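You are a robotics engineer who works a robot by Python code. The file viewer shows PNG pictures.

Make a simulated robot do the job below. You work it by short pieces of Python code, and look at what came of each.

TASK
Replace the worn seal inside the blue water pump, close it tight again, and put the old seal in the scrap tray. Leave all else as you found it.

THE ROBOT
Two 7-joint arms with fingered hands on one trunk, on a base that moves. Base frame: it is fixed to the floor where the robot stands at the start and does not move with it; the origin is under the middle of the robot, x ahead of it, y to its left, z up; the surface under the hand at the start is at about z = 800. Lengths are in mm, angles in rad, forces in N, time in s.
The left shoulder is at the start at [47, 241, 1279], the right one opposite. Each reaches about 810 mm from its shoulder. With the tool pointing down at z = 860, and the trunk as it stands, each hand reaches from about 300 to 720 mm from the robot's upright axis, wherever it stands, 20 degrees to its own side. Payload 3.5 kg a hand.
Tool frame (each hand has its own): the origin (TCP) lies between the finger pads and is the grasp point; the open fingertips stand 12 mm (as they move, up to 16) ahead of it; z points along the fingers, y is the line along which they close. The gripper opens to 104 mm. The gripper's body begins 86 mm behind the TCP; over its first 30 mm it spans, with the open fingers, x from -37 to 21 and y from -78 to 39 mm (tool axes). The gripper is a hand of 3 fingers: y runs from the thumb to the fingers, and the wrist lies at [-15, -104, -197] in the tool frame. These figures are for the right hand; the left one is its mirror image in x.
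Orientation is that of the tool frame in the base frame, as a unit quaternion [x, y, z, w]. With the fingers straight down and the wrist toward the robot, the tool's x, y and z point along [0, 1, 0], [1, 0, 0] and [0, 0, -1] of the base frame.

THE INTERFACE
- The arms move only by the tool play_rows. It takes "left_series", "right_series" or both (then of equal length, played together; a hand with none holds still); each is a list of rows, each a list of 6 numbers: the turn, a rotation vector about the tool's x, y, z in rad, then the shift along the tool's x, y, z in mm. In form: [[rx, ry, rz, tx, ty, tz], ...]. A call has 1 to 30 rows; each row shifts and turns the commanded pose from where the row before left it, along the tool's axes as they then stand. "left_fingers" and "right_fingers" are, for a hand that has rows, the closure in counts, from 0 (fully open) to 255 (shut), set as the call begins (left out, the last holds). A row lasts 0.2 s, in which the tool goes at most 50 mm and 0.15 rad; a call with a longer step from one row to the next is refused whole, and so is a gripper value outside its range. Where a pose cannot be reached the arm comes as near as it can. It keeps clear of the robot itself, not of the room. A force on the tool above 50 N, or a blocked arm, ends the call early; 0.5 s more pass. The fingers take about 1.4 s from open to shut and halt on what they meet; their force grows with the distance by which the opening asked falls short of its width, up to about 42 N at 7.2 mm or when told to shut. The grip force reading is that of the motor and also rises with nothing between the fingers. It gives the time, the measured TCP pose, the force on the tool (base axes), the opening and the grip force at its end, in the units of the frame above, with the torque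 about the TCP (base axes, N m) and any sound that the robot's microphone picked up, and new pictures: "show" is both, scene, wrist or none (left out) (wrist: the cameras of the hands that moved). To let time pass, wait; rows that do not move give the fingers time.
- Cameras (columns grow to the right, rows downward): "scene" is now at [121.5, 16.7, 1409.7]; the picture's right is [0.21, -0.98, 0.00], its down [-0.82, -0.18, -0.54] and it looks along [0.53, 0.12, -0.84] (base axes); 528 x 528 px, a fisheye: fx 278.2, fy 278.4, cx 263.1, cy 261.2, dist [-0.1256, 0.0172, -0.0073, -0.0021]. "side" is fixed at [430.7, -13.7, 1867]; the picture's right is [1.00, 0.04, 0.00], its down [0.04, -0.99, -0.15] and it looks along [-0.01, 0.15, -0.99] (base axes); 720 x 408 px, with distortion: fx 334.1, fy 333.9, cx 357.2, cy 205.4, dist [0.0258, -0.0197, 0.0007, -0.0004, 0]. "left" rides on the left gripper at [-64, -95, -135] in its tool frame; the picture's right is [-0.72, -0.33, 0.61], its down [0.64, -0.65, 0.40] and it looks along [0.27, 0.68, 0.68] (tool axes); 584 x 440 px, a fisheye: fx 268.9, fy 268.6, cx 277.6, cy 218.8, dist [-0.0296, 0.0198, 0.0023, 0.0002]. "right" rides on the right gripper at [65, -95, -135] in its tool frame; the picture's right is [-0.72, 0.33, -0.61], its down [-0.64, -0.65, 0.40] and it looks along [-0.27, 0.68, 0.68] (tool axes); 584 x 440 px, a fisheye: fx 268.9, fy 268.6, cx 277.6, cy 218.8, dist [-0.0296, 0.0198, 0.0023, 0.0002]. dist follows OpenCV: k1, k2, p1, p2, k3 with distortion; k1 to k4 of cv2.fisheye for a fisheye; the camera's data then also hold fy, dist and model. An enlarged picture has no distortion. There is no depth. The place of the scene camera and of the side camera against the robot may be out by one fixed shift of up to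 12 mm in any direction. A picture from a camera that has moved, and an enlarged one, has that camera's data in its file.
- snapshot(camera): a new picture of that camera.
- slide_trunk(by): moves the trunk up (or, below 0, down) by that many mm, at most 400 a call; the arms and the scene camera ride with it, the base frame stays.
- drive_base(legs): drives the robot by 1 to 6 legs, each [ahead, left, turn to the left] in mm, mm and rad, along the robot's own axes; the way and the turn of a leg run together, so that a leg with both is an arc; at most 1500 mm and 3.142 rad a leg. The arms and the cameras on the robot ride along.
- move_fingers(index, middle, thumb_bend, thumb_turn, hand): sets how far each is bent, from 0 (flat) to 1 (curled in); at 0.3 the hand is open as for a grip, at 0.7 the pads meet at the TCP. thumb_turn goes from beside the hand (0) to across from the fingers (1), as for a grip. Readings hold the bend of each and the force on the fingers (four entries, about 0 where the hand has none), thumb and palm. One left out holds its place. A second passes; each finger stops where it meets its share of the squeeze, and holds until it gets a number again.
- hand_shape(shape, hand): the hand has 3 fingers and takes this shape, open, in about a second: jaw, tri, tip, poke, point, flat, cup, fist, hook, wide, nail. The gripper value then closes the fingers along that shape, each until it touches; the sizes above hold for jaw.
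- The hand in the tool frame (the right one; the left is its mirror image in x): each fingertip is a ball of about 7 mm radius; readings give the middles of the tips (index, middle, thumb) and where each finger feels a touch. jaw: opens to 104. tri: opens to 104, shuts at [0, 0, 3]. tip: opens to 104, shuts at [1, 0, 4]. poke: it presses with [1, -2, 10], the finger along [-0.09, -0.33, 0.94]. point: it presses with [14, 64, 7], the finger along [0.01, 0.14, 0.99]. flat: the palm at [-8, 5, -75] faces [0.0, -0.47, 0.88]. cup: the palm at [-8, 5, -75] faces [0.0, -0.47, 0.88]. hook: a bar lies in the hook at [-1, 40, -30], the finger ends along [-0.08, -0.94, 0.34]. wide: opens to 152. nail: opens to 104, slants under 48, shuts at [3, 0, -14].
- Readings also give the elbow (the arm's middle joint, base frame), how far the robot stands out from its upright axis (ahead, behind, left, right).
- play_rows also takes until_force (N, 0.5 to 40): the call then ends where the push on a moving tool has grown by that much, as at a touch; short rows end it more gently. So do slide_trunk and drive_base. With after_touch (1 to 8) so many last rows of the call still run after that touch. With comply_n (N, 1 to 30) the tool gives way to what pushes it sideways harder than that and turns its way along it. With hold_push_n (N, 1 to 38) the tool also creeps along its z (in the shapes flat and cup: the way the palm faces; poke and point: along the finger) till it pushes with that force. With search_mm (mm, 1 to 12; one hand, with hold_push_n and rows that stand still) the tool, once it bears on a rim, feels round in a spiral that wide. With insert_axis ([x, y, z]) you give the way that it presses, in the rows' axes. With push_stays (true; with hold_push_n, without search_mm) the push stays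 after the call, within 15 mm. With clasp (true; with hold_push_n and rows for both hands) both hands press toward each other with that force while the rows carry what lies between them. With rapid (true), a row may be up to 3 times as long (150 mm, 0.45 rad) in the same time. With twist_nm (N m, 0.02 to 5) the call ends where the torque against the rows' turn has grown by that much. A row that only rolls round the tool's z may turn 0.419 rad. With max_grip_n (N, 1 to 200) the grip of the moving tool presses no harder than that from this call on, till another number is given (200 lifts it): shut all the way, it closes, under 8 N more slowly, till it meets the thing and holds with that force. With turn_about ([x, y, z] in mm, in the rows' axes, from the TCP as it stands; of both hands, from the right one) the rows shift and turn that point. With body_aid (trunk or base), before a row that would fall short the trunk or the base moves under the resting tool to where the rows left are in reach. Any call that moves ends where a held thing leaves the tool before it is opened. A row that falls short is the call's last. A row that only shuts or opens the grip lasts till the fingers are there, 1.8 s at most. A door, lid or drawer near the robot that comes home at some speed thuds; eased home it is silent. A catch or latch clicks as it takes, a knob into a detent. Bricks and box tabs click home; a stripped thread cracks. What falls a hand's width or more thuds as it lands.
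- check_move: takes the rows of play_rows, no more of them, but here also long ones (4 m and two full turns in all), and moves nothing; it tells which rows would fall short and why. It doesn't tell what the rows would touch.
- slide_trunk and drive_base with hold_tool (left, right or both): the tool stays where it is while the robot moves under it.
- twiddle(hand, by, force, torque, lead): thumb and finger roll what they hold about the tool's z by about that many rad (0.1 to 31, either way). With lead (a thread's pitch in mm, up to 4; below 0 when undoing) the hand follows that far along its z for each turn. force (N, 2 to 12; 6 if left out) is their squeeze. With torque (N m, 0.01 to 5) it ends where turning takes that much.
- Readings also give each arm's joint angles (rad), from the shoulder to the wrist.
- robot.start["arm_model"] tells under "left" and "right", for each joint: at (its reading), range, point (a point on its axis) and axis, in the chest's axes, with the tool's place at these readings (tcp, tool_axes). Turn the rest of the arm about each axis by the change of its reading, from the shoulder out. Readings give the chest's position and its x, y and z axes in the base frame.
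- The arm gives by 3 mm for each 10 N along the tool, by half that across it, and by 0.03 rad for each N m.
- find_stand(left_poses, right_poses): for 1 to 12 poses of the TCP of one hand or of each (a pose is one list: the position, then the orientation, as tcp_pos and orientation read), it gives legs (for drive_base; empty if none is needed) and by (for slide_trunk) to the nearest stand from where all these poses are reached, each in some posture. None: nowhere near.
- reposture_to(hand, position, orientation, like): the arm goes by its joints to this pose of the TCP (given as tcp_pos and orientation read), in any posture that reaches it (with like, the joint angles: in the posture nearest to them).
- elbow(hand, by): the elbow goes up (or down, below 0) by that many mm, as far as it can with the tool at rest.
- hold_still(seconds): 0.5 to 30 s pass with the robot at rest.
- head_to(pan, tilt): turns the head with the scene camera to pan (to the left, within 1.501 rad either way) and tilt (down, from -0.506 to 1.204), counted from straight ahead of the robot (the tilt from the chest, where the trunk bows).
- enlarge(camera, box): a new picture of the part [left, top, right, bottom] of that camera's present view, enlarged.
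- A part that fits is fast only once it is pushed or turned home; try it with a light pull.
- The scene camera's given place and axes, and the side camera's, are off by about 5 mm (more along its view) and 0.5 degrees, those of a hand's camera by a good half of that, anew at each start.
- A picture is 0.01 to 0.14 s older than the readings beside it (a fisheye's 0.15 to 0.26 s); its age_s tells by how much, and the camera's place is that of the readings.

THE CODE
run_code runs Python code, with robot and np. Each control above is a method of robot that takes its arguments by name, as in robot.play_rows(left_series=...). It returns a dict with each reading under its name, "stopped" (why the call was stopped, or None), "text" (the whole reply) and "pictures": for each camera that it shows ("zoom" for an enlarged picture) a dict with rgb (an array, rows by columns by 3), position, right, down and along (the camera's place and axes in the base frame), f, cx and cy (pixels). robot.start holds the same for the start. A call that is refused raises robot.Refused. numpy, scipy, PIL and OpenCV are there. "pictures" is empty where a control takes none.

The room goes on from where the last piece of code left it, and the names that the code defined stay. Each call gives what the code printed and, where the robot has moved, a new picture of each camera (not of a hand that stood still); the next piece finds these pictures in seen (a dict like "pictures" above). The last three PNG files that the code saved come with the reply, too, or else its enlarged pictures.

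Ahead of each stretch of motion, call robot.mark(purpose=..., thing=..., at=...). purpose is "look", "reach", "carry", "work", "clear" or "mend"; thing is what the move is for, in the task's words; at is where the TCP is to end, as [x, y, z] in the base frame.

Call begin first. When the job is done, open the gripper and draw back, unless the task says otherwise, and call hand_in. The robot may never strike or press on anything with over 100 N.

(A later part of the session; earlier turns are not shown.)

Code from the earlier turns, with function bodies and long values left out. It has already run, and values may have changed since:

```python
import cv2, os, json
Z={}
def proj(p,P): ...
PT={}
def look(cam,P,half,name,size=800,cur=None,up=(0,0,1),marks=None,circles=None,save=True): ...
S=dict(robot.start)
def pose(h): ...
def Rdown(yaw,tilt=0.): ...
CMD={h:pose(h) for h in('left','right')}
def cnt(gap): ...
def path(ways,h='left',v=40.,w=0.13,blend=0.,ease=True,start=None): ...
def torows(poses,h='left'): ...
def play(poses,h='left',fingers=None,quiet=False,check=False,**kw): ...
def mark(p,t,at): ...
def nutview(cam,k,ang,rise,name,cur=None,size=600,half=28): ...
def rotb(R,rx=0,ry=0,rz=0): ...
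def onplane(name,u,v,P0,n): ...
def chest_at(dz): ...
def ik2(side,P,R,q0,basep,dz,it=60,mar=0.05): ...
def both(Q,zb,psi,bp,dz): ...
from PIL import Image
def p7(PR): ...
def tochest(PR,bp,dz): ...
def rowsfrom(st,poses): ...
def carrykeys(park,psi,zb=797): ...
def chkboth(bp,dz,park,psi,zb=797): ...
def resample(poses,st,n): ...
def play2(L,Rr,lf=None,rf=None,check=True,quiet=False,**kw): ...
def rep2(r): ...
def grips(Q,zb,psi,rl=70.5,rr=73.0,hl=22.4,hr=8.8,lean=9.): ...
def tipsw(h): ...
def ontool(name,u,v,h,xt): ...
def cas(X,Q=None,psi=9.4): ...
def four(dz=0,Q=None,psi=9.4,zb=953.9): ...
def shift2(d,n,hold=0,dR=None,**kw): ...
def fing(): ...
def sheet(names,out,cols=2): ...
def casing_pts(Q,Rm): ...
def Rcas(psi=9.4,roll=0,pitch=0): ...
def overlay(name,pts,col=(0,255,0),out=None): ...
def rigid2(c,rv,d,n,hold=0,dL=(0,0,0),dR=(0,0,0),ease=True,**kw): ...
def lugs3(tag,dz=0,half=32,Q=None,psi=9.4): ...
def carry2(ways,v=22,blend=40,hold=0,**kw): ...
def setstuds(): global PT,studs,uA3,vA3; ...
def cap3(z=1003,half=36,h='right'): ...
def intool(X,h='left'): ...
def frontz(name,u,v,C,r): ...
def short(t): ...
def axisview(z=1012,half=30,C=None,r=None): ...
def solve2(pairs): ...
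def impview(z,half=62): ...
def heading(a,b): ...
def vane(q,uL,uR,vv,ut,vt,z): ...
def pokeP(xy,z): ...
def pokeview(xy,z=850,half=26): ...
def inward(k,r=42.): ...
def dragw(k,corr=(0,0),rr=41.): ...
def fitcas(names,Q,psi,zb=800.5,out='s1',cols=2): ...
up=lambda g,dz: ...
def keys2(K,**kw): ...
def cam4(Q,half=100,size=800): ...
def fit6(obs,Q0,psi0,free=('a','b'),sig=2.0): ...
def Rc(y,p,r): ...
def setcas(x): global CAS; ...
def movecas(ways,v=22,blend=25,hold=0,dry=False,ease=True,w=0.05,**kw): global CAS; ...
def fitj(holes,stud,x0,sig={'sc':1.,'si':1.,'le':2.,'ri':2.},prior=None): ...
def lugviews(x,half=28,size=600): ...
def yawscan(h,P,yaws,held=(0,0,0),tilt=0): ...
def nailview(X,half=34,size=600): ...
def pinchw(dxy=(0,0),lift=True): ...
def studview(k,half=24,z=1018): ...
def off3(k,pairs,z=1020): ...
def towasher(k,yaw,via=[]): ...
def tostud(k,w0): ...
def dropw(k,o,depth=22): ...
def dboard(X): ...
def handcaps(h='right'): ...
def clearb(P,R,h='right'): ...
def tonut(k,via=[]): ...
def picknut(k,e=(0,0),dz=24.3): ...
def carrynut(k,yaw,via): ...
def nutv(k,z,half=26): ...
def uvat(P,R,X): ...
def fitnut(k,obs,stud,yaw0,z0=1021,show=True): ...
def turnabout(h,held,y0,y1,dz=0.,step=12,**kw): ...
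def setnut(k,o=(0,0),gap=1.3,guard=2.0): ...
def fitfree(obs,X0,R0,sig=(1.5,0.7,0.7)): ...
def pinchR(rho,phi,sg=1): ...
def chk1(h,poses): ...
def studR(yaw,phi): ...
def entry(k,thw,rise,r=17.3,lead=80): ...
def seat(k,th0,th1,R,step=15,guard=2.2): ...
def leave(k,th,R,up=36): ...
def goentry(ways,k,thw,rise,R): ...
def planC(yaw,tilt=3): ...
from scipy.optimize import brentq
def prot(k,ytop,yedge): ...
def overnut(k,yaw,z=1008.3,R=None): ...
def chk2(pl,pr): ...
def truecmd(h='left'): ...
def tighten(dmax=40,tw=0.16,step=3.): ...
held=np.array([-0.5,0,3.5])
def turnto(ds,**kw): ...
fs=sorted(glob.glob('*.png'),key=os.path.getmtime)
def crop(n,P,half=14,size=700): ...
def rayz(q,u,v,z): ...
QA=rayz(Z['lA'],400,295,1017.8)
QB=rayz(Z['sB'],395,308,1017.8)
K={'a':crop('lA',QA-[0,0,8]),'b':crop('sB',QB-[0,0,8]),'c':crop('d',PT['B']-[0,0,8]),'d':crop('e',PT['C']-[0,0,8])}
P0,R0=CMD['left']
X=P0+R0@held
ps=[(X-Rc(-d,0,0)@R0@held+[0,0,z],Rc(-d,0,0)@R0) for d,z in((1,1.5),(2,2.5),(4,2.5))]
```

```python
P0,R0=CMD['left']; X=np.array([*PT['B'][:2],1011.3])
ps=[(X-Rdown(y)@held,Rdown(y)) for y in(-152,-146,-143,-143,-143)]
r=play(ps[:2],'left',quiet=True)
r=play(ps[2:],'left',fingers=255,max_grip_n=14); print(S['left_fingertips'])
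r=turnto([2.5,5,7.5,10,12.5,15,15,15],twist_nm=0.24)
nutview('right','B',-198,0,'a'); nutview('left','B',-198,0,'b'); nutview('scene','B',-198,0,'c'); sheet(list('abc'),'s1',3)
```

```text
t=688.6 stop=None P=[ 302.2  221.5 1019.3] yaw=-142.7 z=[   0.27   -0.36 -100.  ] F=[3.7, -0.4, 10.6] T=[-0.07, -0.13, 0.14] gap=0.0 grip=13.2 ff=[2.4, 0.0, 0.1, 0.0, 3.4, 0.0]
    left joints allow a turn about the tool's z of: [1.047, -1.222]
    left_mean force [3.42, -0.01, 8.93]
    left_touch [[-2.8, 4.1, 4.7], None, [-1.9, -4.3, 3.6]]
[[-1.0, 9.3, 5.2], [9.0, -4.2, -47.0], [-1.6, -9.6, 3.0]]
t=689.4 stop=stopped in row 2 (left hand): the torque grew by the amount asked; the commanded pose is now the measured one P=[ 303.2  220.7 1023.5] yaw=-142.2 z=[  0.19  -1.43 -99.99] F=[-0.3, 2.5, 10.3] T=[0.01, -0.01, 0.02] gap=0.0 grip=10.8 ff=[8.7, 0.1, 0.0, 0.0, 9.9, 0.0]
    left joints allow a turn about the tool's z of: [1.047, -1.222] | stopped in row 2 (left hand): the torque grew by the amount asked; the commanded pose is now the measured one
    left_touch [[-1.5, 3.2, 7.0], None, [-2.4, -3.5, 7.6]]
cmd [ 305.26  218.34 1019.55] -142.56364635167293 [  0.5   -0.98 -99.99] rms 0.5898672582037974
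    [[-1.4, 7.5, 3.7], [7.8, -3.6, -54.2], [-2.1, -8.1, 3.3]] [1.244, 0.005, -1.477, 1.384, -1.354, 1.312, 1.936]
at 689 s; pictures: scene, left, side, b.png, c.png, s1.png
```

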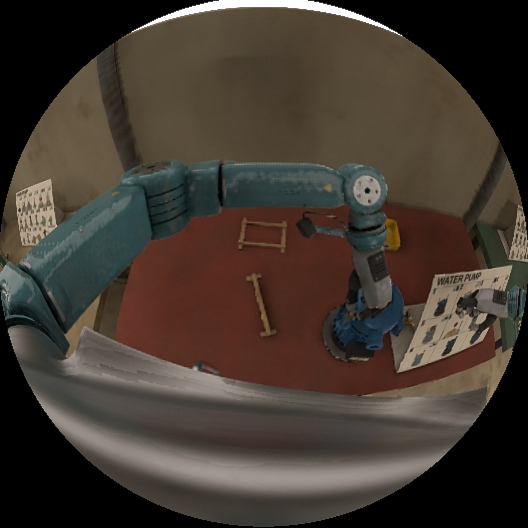

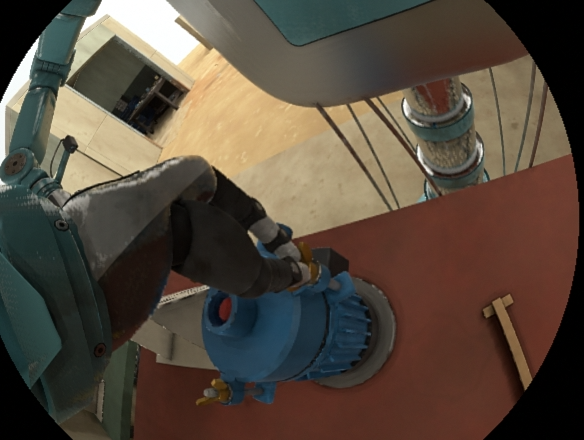

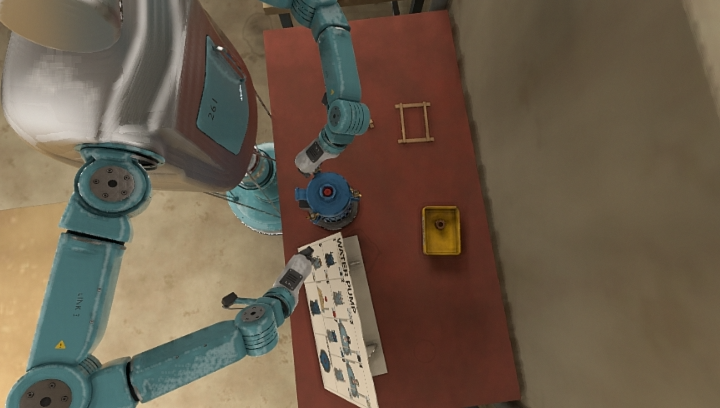

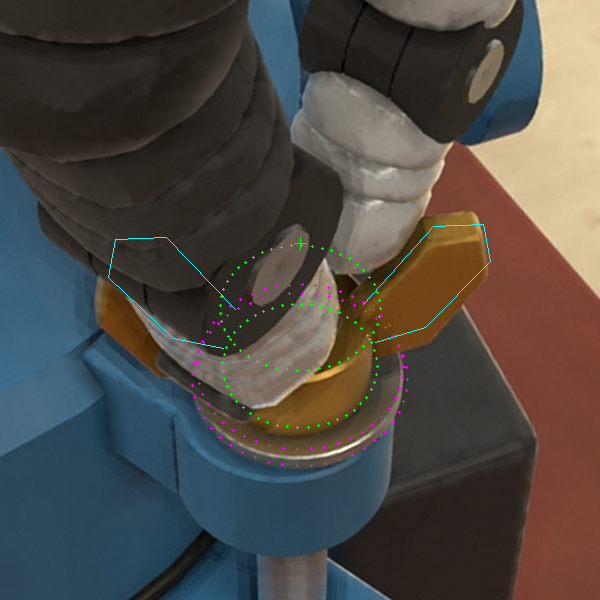

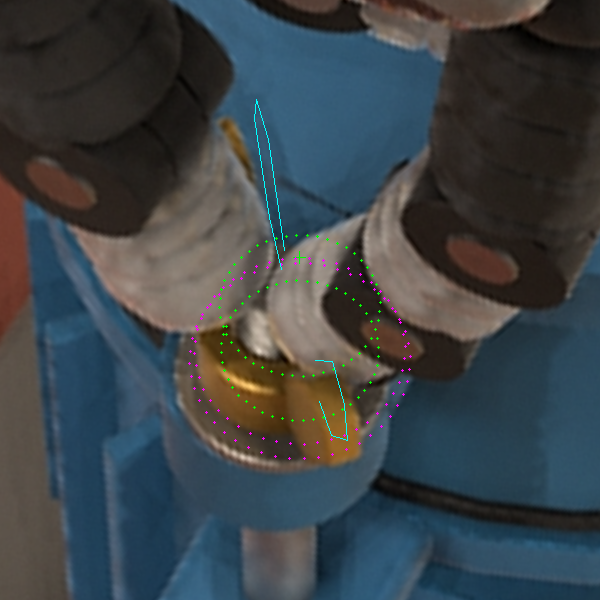

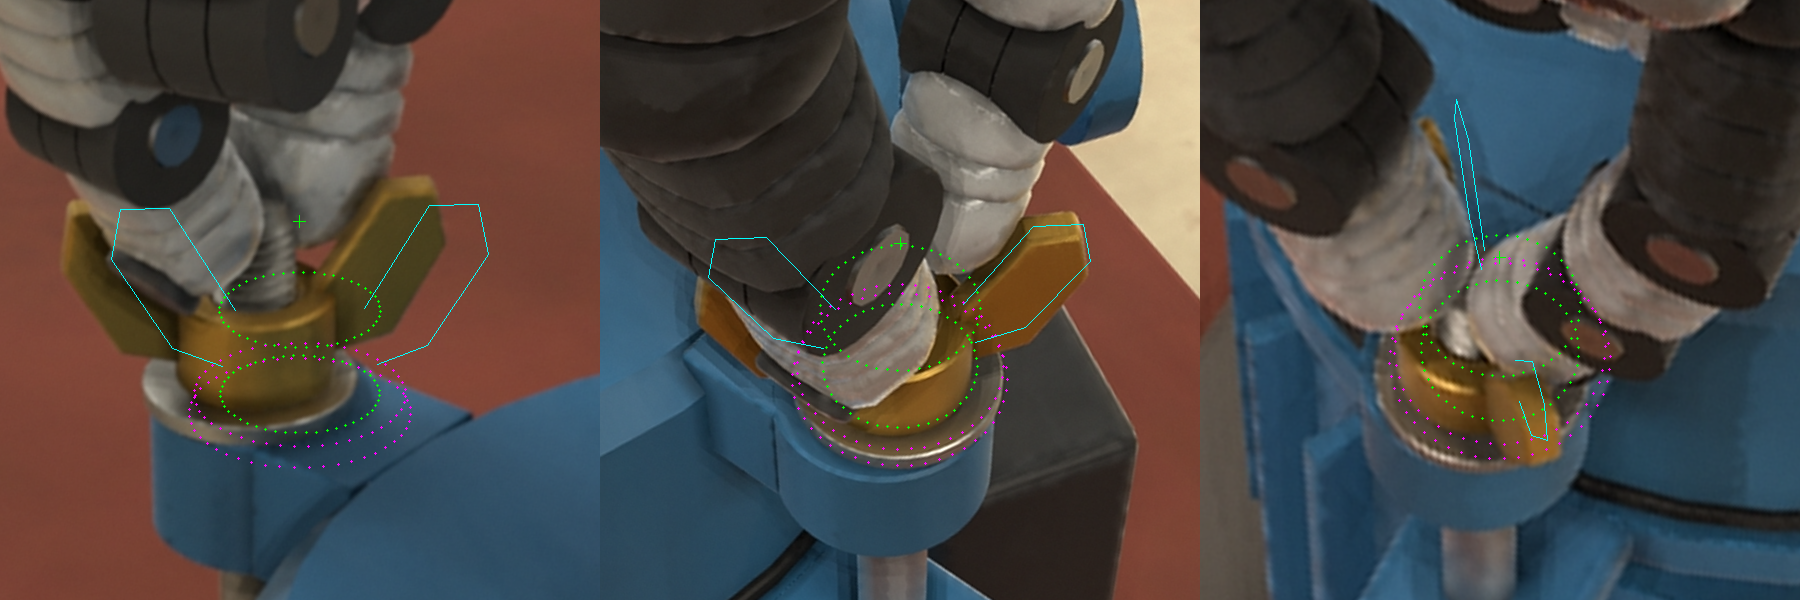

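```python
P0,R0=CMD['left']
ps=[(P0+[0,0,5],R0),(P0+[0,0,12],R0)]+path([(np.array([304,224,1048.]),Rdown(-130))],'left',v=14,start=(P0+[0,0,12],R0)); ps+=[ps[-1]]*2
mark('clear','wing nut',ps[-1][0])
r=play(ps,'left',fingers=cnt(3),max_grip_n=200)
for cam,n in(('left','a'),('right','b'),('scene','c')): look(cam,[*PT['B'][:2],1006],22,n,size=800,marks=[PT['B']])
```

```text
t=691.1 stop=None P=[ 303.4  224.3 1047.8] yaw=-130.1 z=[  -0.63    0.02 -100.  ] F=[-0.1, 0.1, 0.0] T=[0.01, -0.01, 0.01] gap=5.7 grip=0.1 ff=[0.0, 0.0, 0.0, 0.0, 0.0, 0.1]
    left joints allow a turn about the tool's z of: [1.396, -0.524]
    left_mean force [0.36, 0.33, 0.18]
at 691 s; pictures: scene, left, side, a.png, b.png, c.png
```

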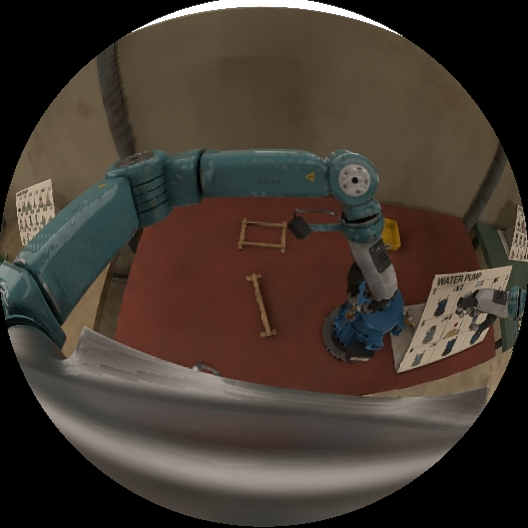

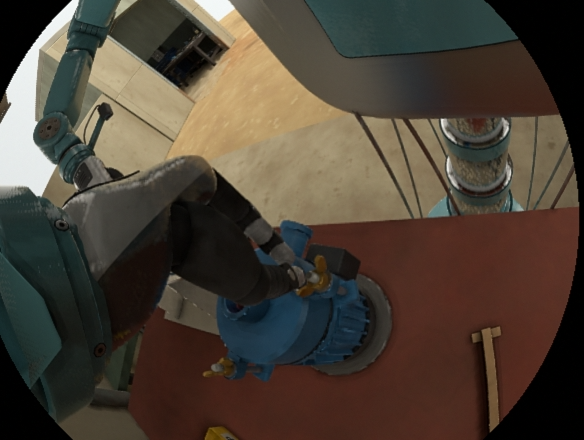

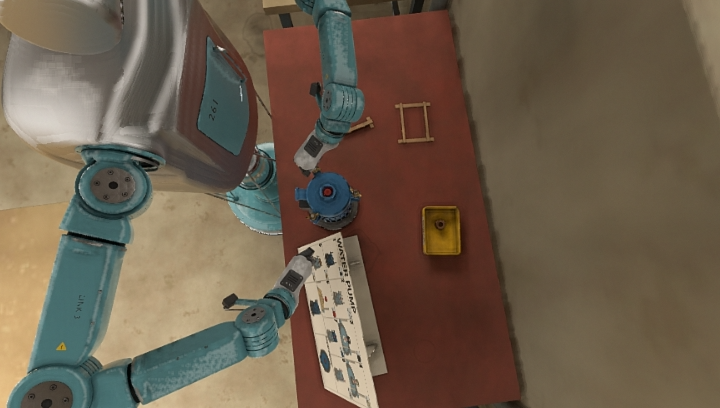

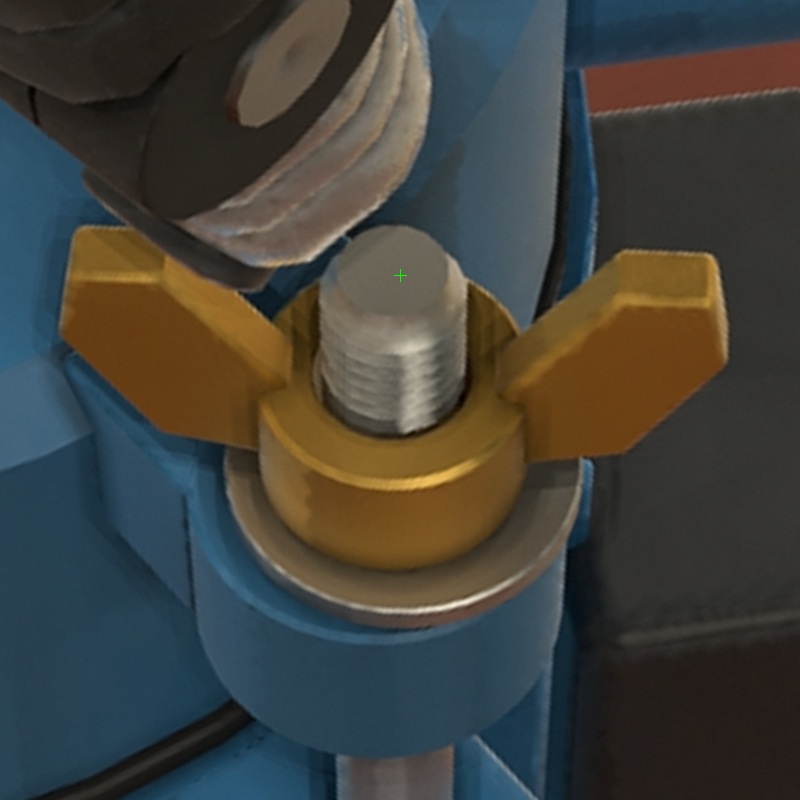

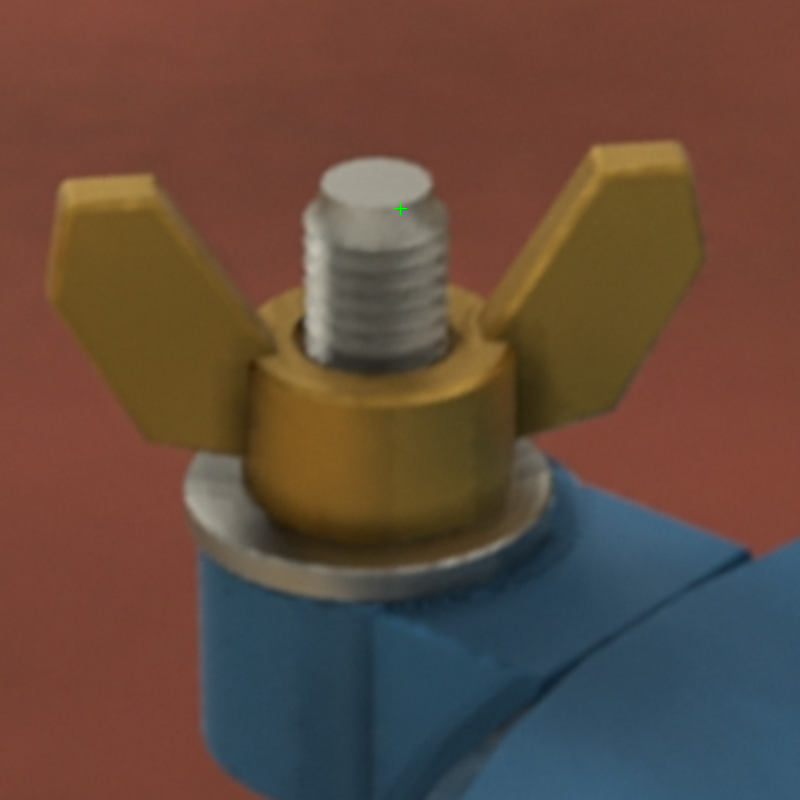

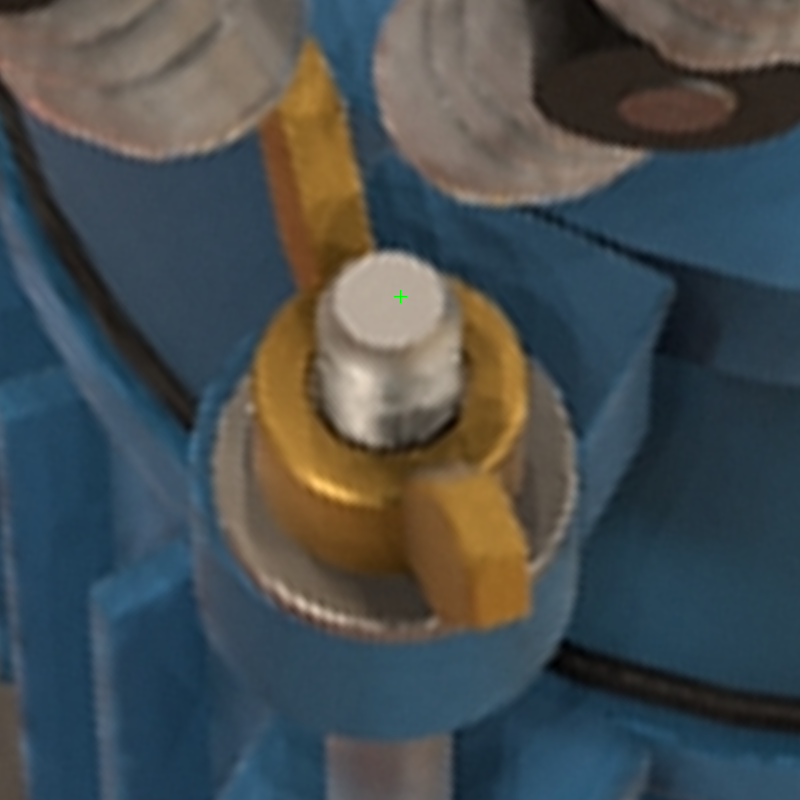

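```python
def depth(q,ytop,yedge,r,P):
    P=np.array(P,float); d=q['position']-P; d[2]=0; d/=np.linalg.norm(d); y0=proj(q,P)[1]
    return round(brentq(lambda h:proj(q,P+d*r-[0,0,h])[1]-y0-(yedge-ytop),0,30),2)
def three(tag,q,P,t,b,o,bt): print(tag,'el',np.degrees(np.arcsin(-q['along'][2])).round(),'bore',depth(q,t,b,4.5,P),'outer',depth(q,t,o,7.2,P),'bottom',depth(q,t,bt,7.3,P))
three('found A left',K['a'],QA,213,452,506,648)
three('found B scene',K['b'],QB,239,457,520,640)
three('C12 scene',K['d'],PT['C'],238,463,526,652)
three('B-193 left',Z['a'],PT['B'],271,437,484,570)
three('B-193 right',Z['b'],PT['B'],182,372,402,543)
three('B-193 scene',Z['c'],PT['B'],300,450,499,573)
for cam,k,n in(('left','A','d'),('right','A','e'),('right','C','f'),('scene','A','g')): look(cam,[*PT[k][:2],1008],16,n,size=800)
sheet(list('defg'),'s1',2)
for n in 'defg': print(n,Z[n]['along'],np.linalg.norm(Z[n]['position']-PT['A']))
```

```text
found A left el 48.0 bore 9.17 outer 9.33 bottom 17.96
found B scene el 57.0 bore 8.93 outer 9.36 bottom 18.29
C12 scene el 54.0 bore 8.97 outer 9.51 bottom 18.11
B-193 left el 56.0 bore 9.05 outer 9.51 bottom 18.23
B-193 right el 28.0 bore 9.27 outer 9.66 bottom 18.35
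B-193 scene el 62.0 bore 8.8 outer 9.39 bottom 18.05
d [ 0.35 -0.67 -0.66] 263.492594165543
e [ 0.58  0.67 -0.47] 377.3676039082198
f [ 0.39  0.67 -0.63] 377.3676039082198
g [ 0.54 -0.33 -0.77] 577.8675335031242
at 691 s; pictures: f.png, g.png, s1.png
```

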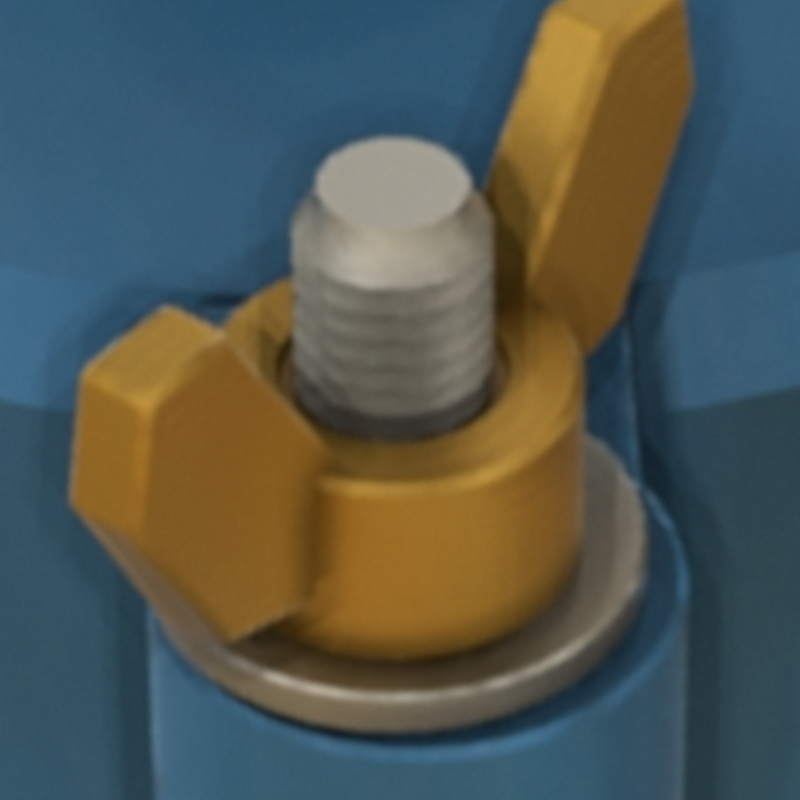

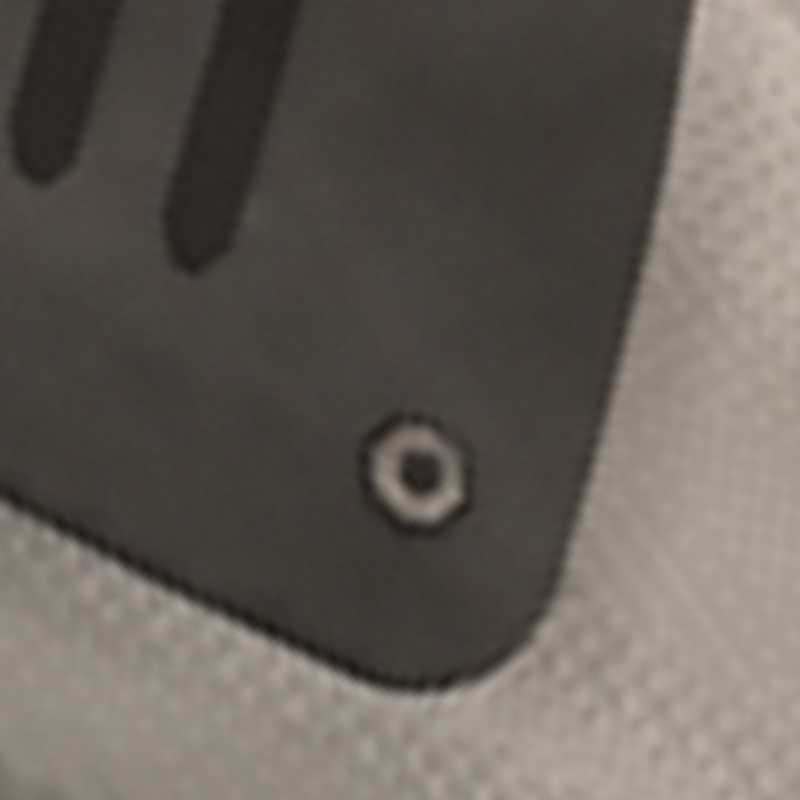

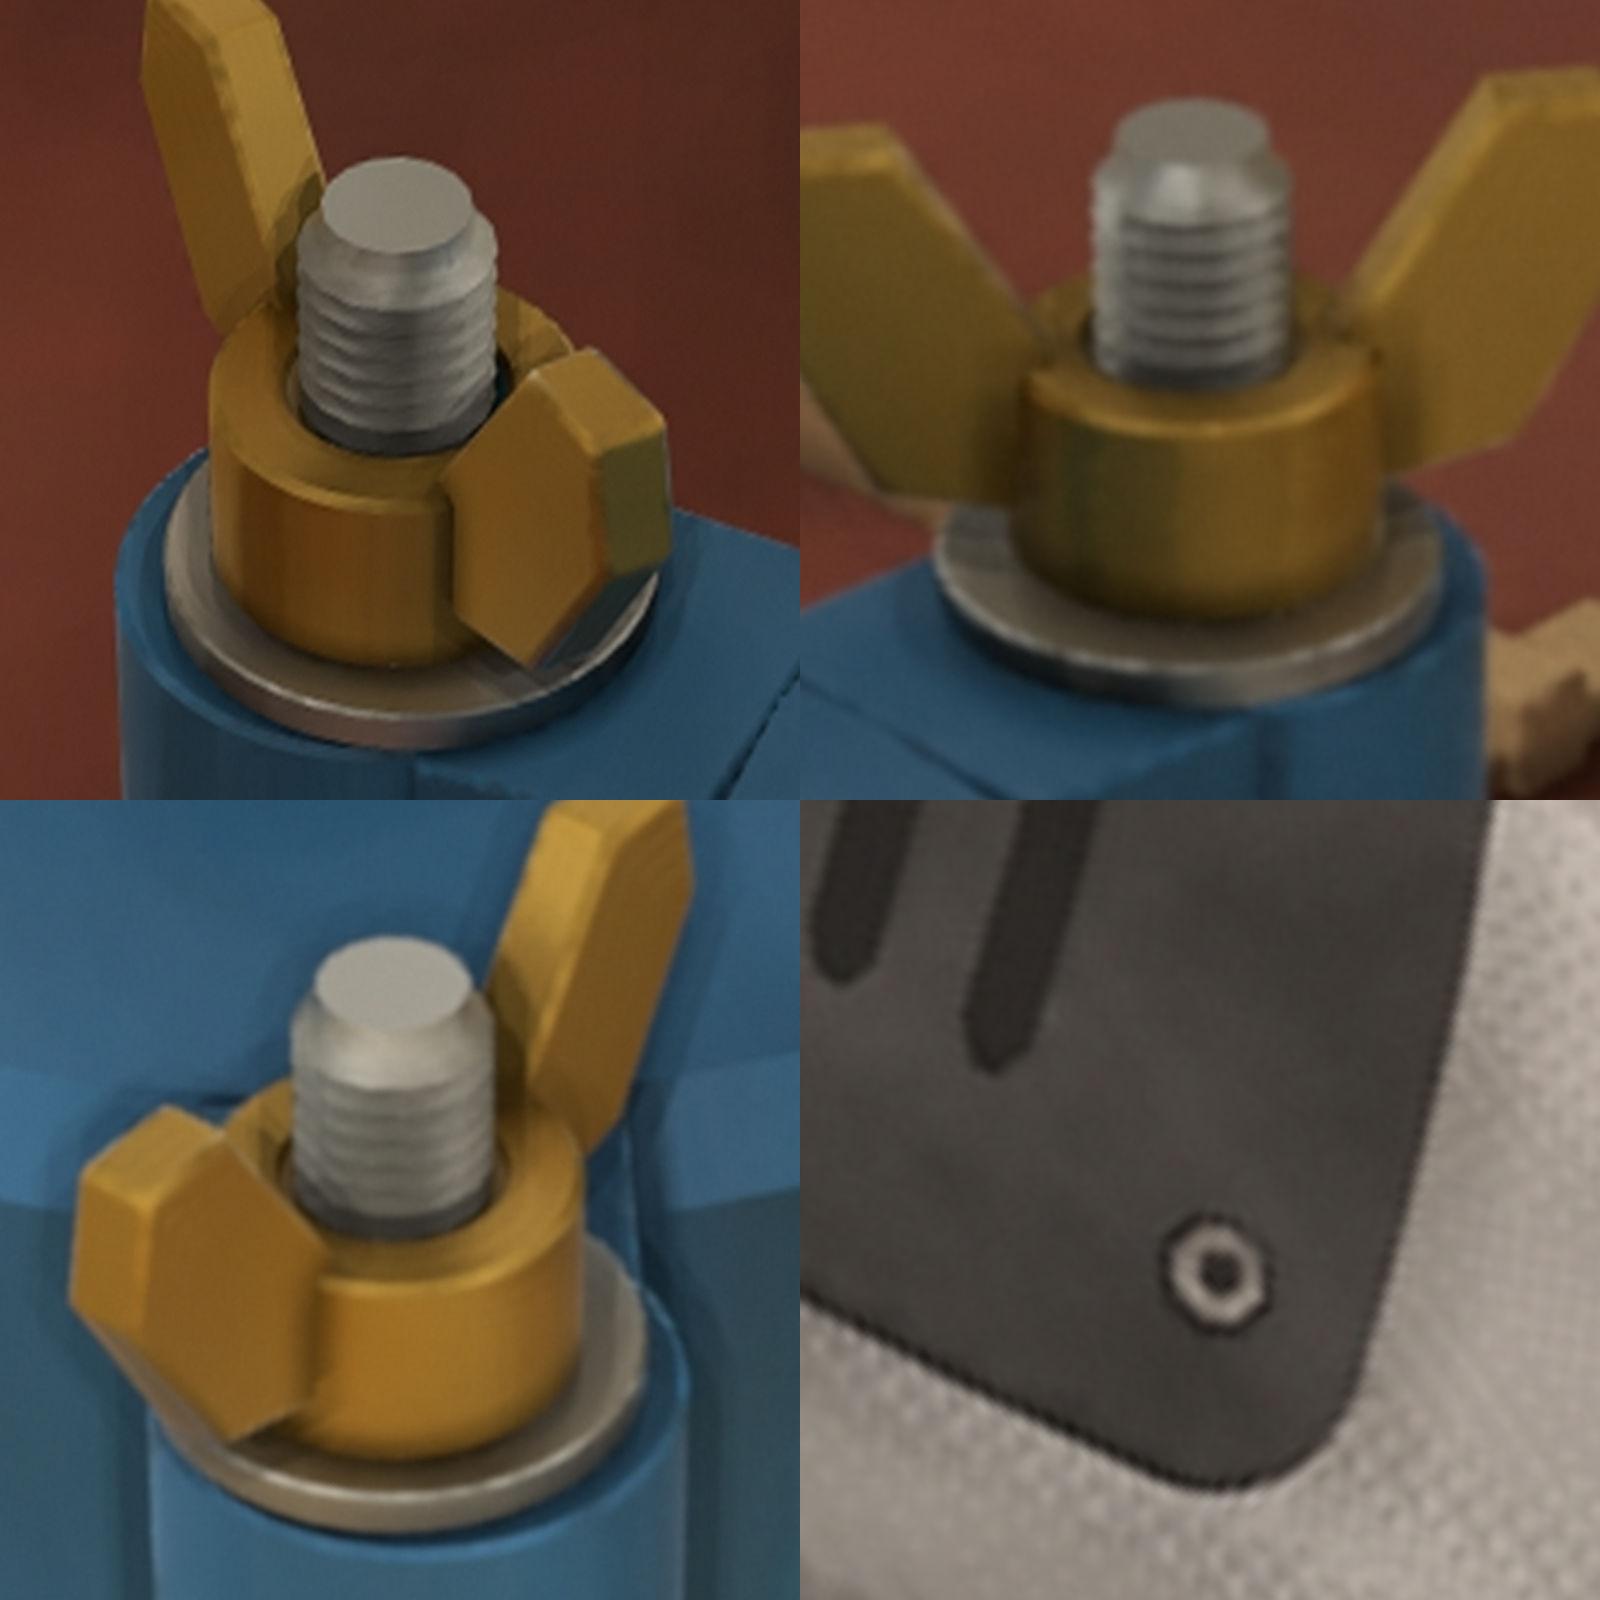

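```python
three('A left',Z['d'],PT['A'],204,456,507,668)
three('A right',Z['e'],PT['A'],135,393,430,620)
three('C right',Z['f'],PT['C'],183,439,488,660)
nutview('right','A',148,0,'a'); nutview('left','A',148,0,'b'); nutview('right','C',21,0,'c'); nutview('scene','C',21,0,'d'); sheet(list('abcd'),'s2',2)
z=robot.enlarge(camera='scene',box=[385,255,520,385])['pictures']['zoom']; Image.fromarray(np.asarray(z['rgb']).astype(np.uint8)).resize((1100,1060),Image.BICUBIC).save('board.png')
print([f for f in fs[60:]])
```

```text
A left el 41.0 bore 9.16 outer 9.44 bottom 18.01
A right el 28.0 bore 9.16 outer 9.36 bottom 17.88
C right el 39.0 bore 9.27 outer 9.53 bottom 18.41
['p1.png', 'B3.png', 'B4.png', 'Cr3.png', 'Cr4.png', 'Bl4.png', 'S4.png', 'p2.png', 'p3.png', 'g.png', 'h.png', 'wA.png', 'wB.png', 'wC.png', 'f.png', 's3.png', 's4.png', 'scB.png', 'leB.png', 'siB.png', 'riC.png', 'siC.png', 'leC.png', 'scA.png', 'leA.png', 'riA.png', 'e.png', 's2.png', 'a.png', 'b.png', 'c.png', 'd.png', 's1.png', 'diff.png']
at 691 s; pictures: d.png, s2.png, board.png
```

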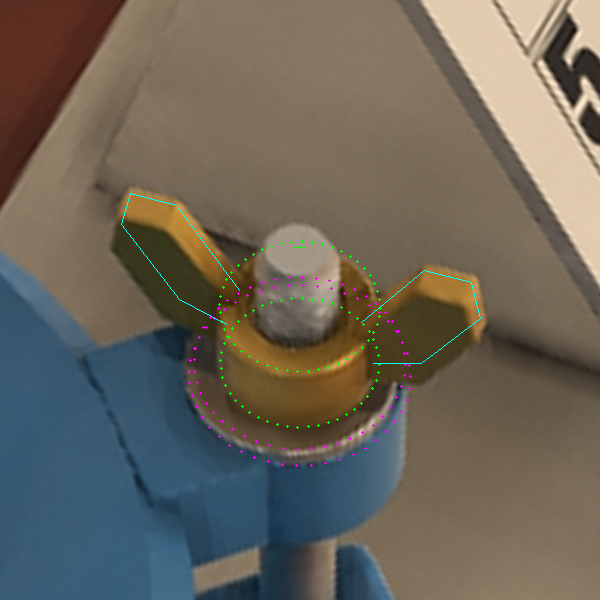

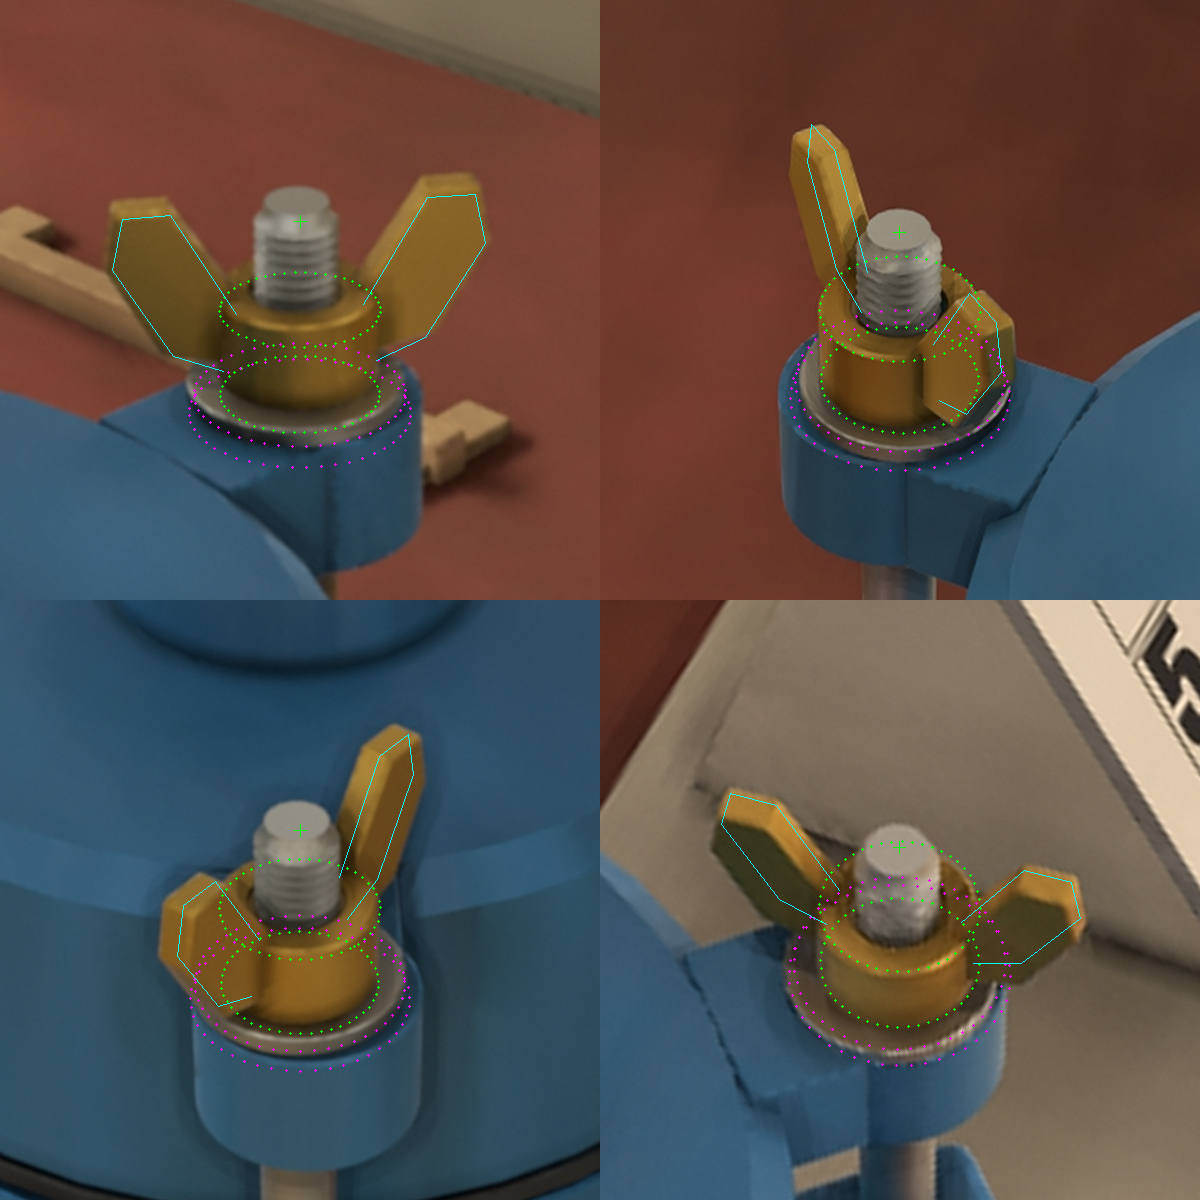

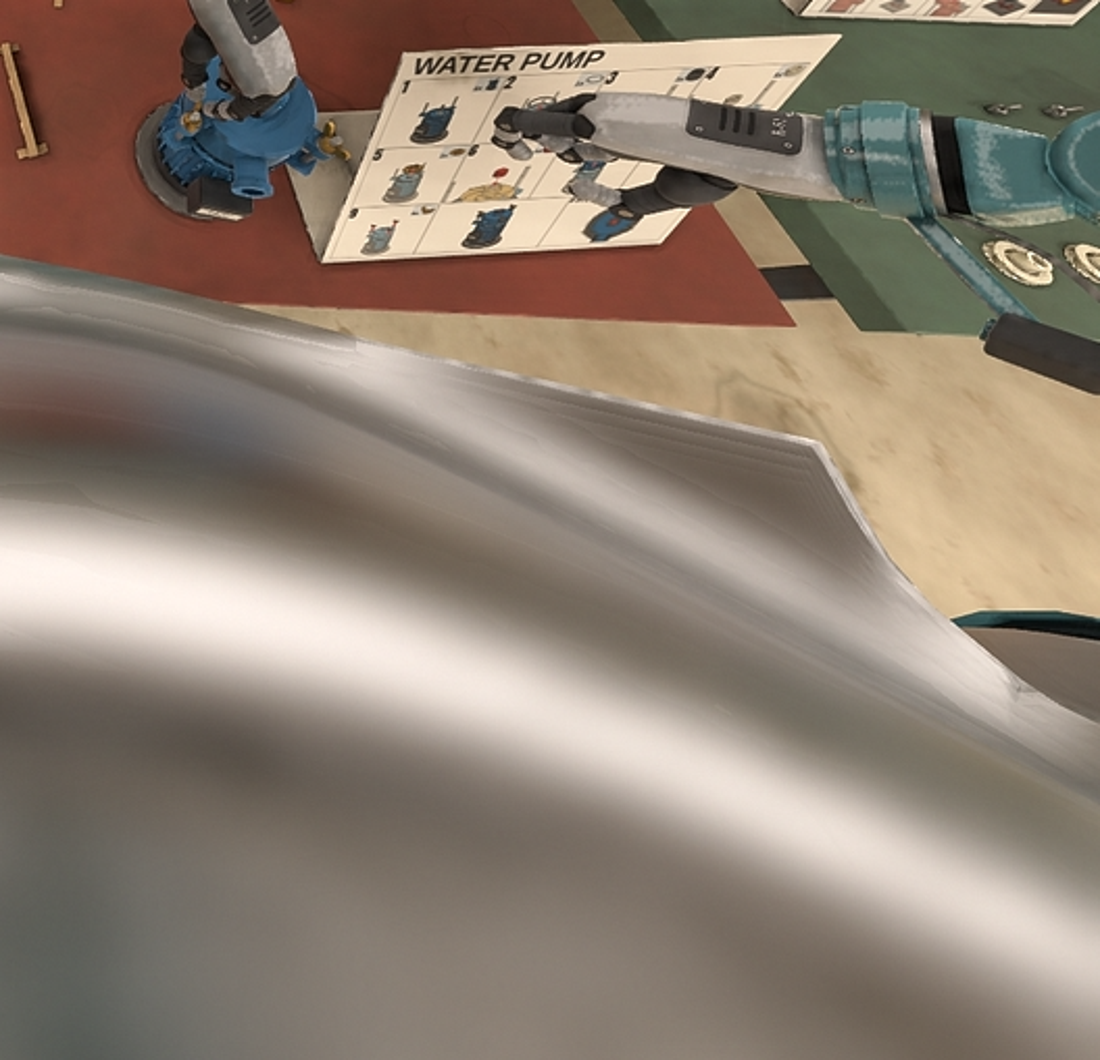

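```python
def chk(ps): 
    t=robot.check_move(left_series=torows(ps,'left'))['text'].split('\n')[0]; return 'OK' if 'every row' in t else t[26:170]
for phi in(0,10,16,22):
    R=studR(-116,phi)
    p=path([(np.array([303,150,1042.]),studR(-120,phi*0.7)),overnut('C',0,1032,R),overnut('C',0,1010.5,R)],'left',v=24,w=0.1,blend=9)
    print('C',phi,len(p),chk(p+[overnut('C',0,1010.5,studR(y,phi)) for y in(-128,-140,-152,-164)]))
for phi in(0,-12,12):
  for y0 in(12,4):
    R=studR(y0,phi)
    p=path([(np.array([372,190,1050.]),Rdown(-85)),overnut('A',0,1044,studR(-25,phi)),overnut('A',0,1032,R),overnut('A',0,1010.5,R)],'left',v=30,w=0.14,blend=10)
    print('A',phi,y0,len(p),chk(p+[overnut('A',0,1010.5,studR(y,phi)) for y in(-12,-28,-44,-60)]))
```

```text
C 0 9 : row 11, 12, 13 (row 11: joint 2 at its end (1 is at the shoulder); short by 1.0 mm and 0.122 rad; no clear posture reaches the last pose from 
C 10 9 : row 13 (row 13: joint 2 at its end (1 is at the shoulder); short by 2.0 mm and 0.209 rad; no clear posture reaches the last pose from here; it
C 16 9 OK
C 22 9 OK
A 0 12 21 : row 10, 11, 12, 13, 14, 15, 16, 17, 18, 19, 20, 21, 22, 23, 24, 25 (row 10: the arm would meet the robot's body; short by 3.0 mm and 0.07 rad;
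A 0 4 20 : row 10, 11, 12, 13, 14, 15, 16, 17, 18, 19, 20, 21, 22, 23, 24 (row 10: the arm would meet the robot's body; short by 3.0 mm and 0.052 rad; an
A -12 12 21 : row 12 (row 12: joint 2, 3, 7 at its end (1 is at the shoulder); short by 4.0 mm and 0.07 rad; another posture of the arm reaches the last pos
A -12 4 20 : row 12 (row 12: joint 2, 3, 7 at its end (1 is at the shoulder); short by 4.0 mm and 0.07 rad; another posture of the arm reaches the last pos
A 12 12 21 : row 10, 11, 12, 13, 14, 15, 16, 17, 18, 19, 20, 21, 22, 23, 24, 25 (row 10: the arm would meet the robot's body; short by 4.0 mm and 0.07 rad;
A 12 4 20 : row 10, 11, 12, 13, 14, 15, 16, 17, 18, 19, 20, 21, 22, 23, 24 (row 10: the arm would meet the robot's body; short by 4.0 mm and 0.07 rad; ano
at 691 s; pictures: scene, side
```

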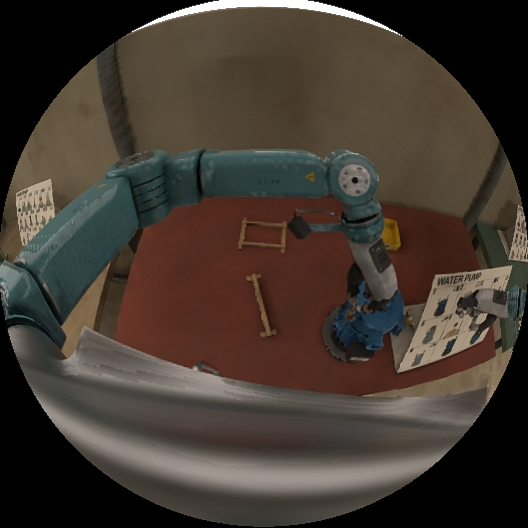

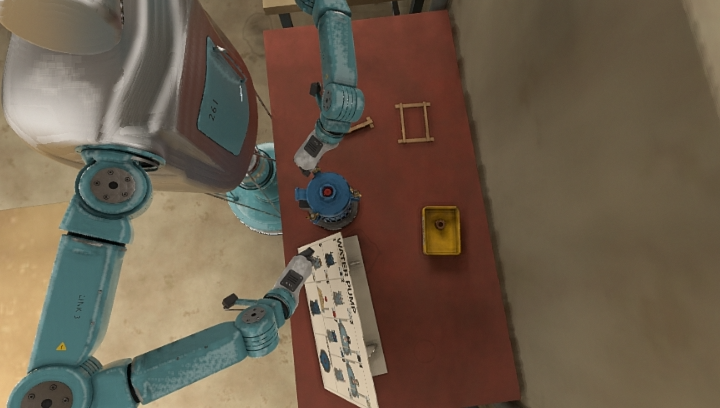

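```python
phi=16; R=studR(-116,phi)
p=path([(np.array([303,150,1042.]),studR(-120,phi*0.7)),overnut('C',0,1032,R),overnut('C',0,1010.3,R)],'left',v=24,w=0.1,blend=9)
mark('reach','wing nut',p[-1][0])
r=play(p+[p[-1]]*2,'left',fingers=cnt(22)); print(pose('left')[0]-CMD['left'][0],tipsw('left'),PT['C'])
nutv('C',1012,30)
```

```text
t=693.4 stop=None P=[ 301.    96.4 1014.5] yaw=-116.1 z=[ 24.58 -12.39 -96.14] F=[0.1, -0.2, 0.5] T=[0.0, 0.04, 0.03] gap=22.3 grip=0.1 ff=[0.0, 0.1, 0.0, 0.0, 0.1, 0.0]
    left joints allow a turn about the tool's z of: [0.698, -0.524]
    left_mean force [0.18, -0.01, 0.08]
[-1.52  0.76  0.6 ] [array([ 294.12,   80.94, 1010.99]), array([ 297.68,  101.55, 1062.6 ]), array([ 310.07,  112.55, 1011.83])] [ 302.98   95.42 1017.8 ]
at 693 s; pictures: scene, left, side, b.png, c.png, s1.png
```

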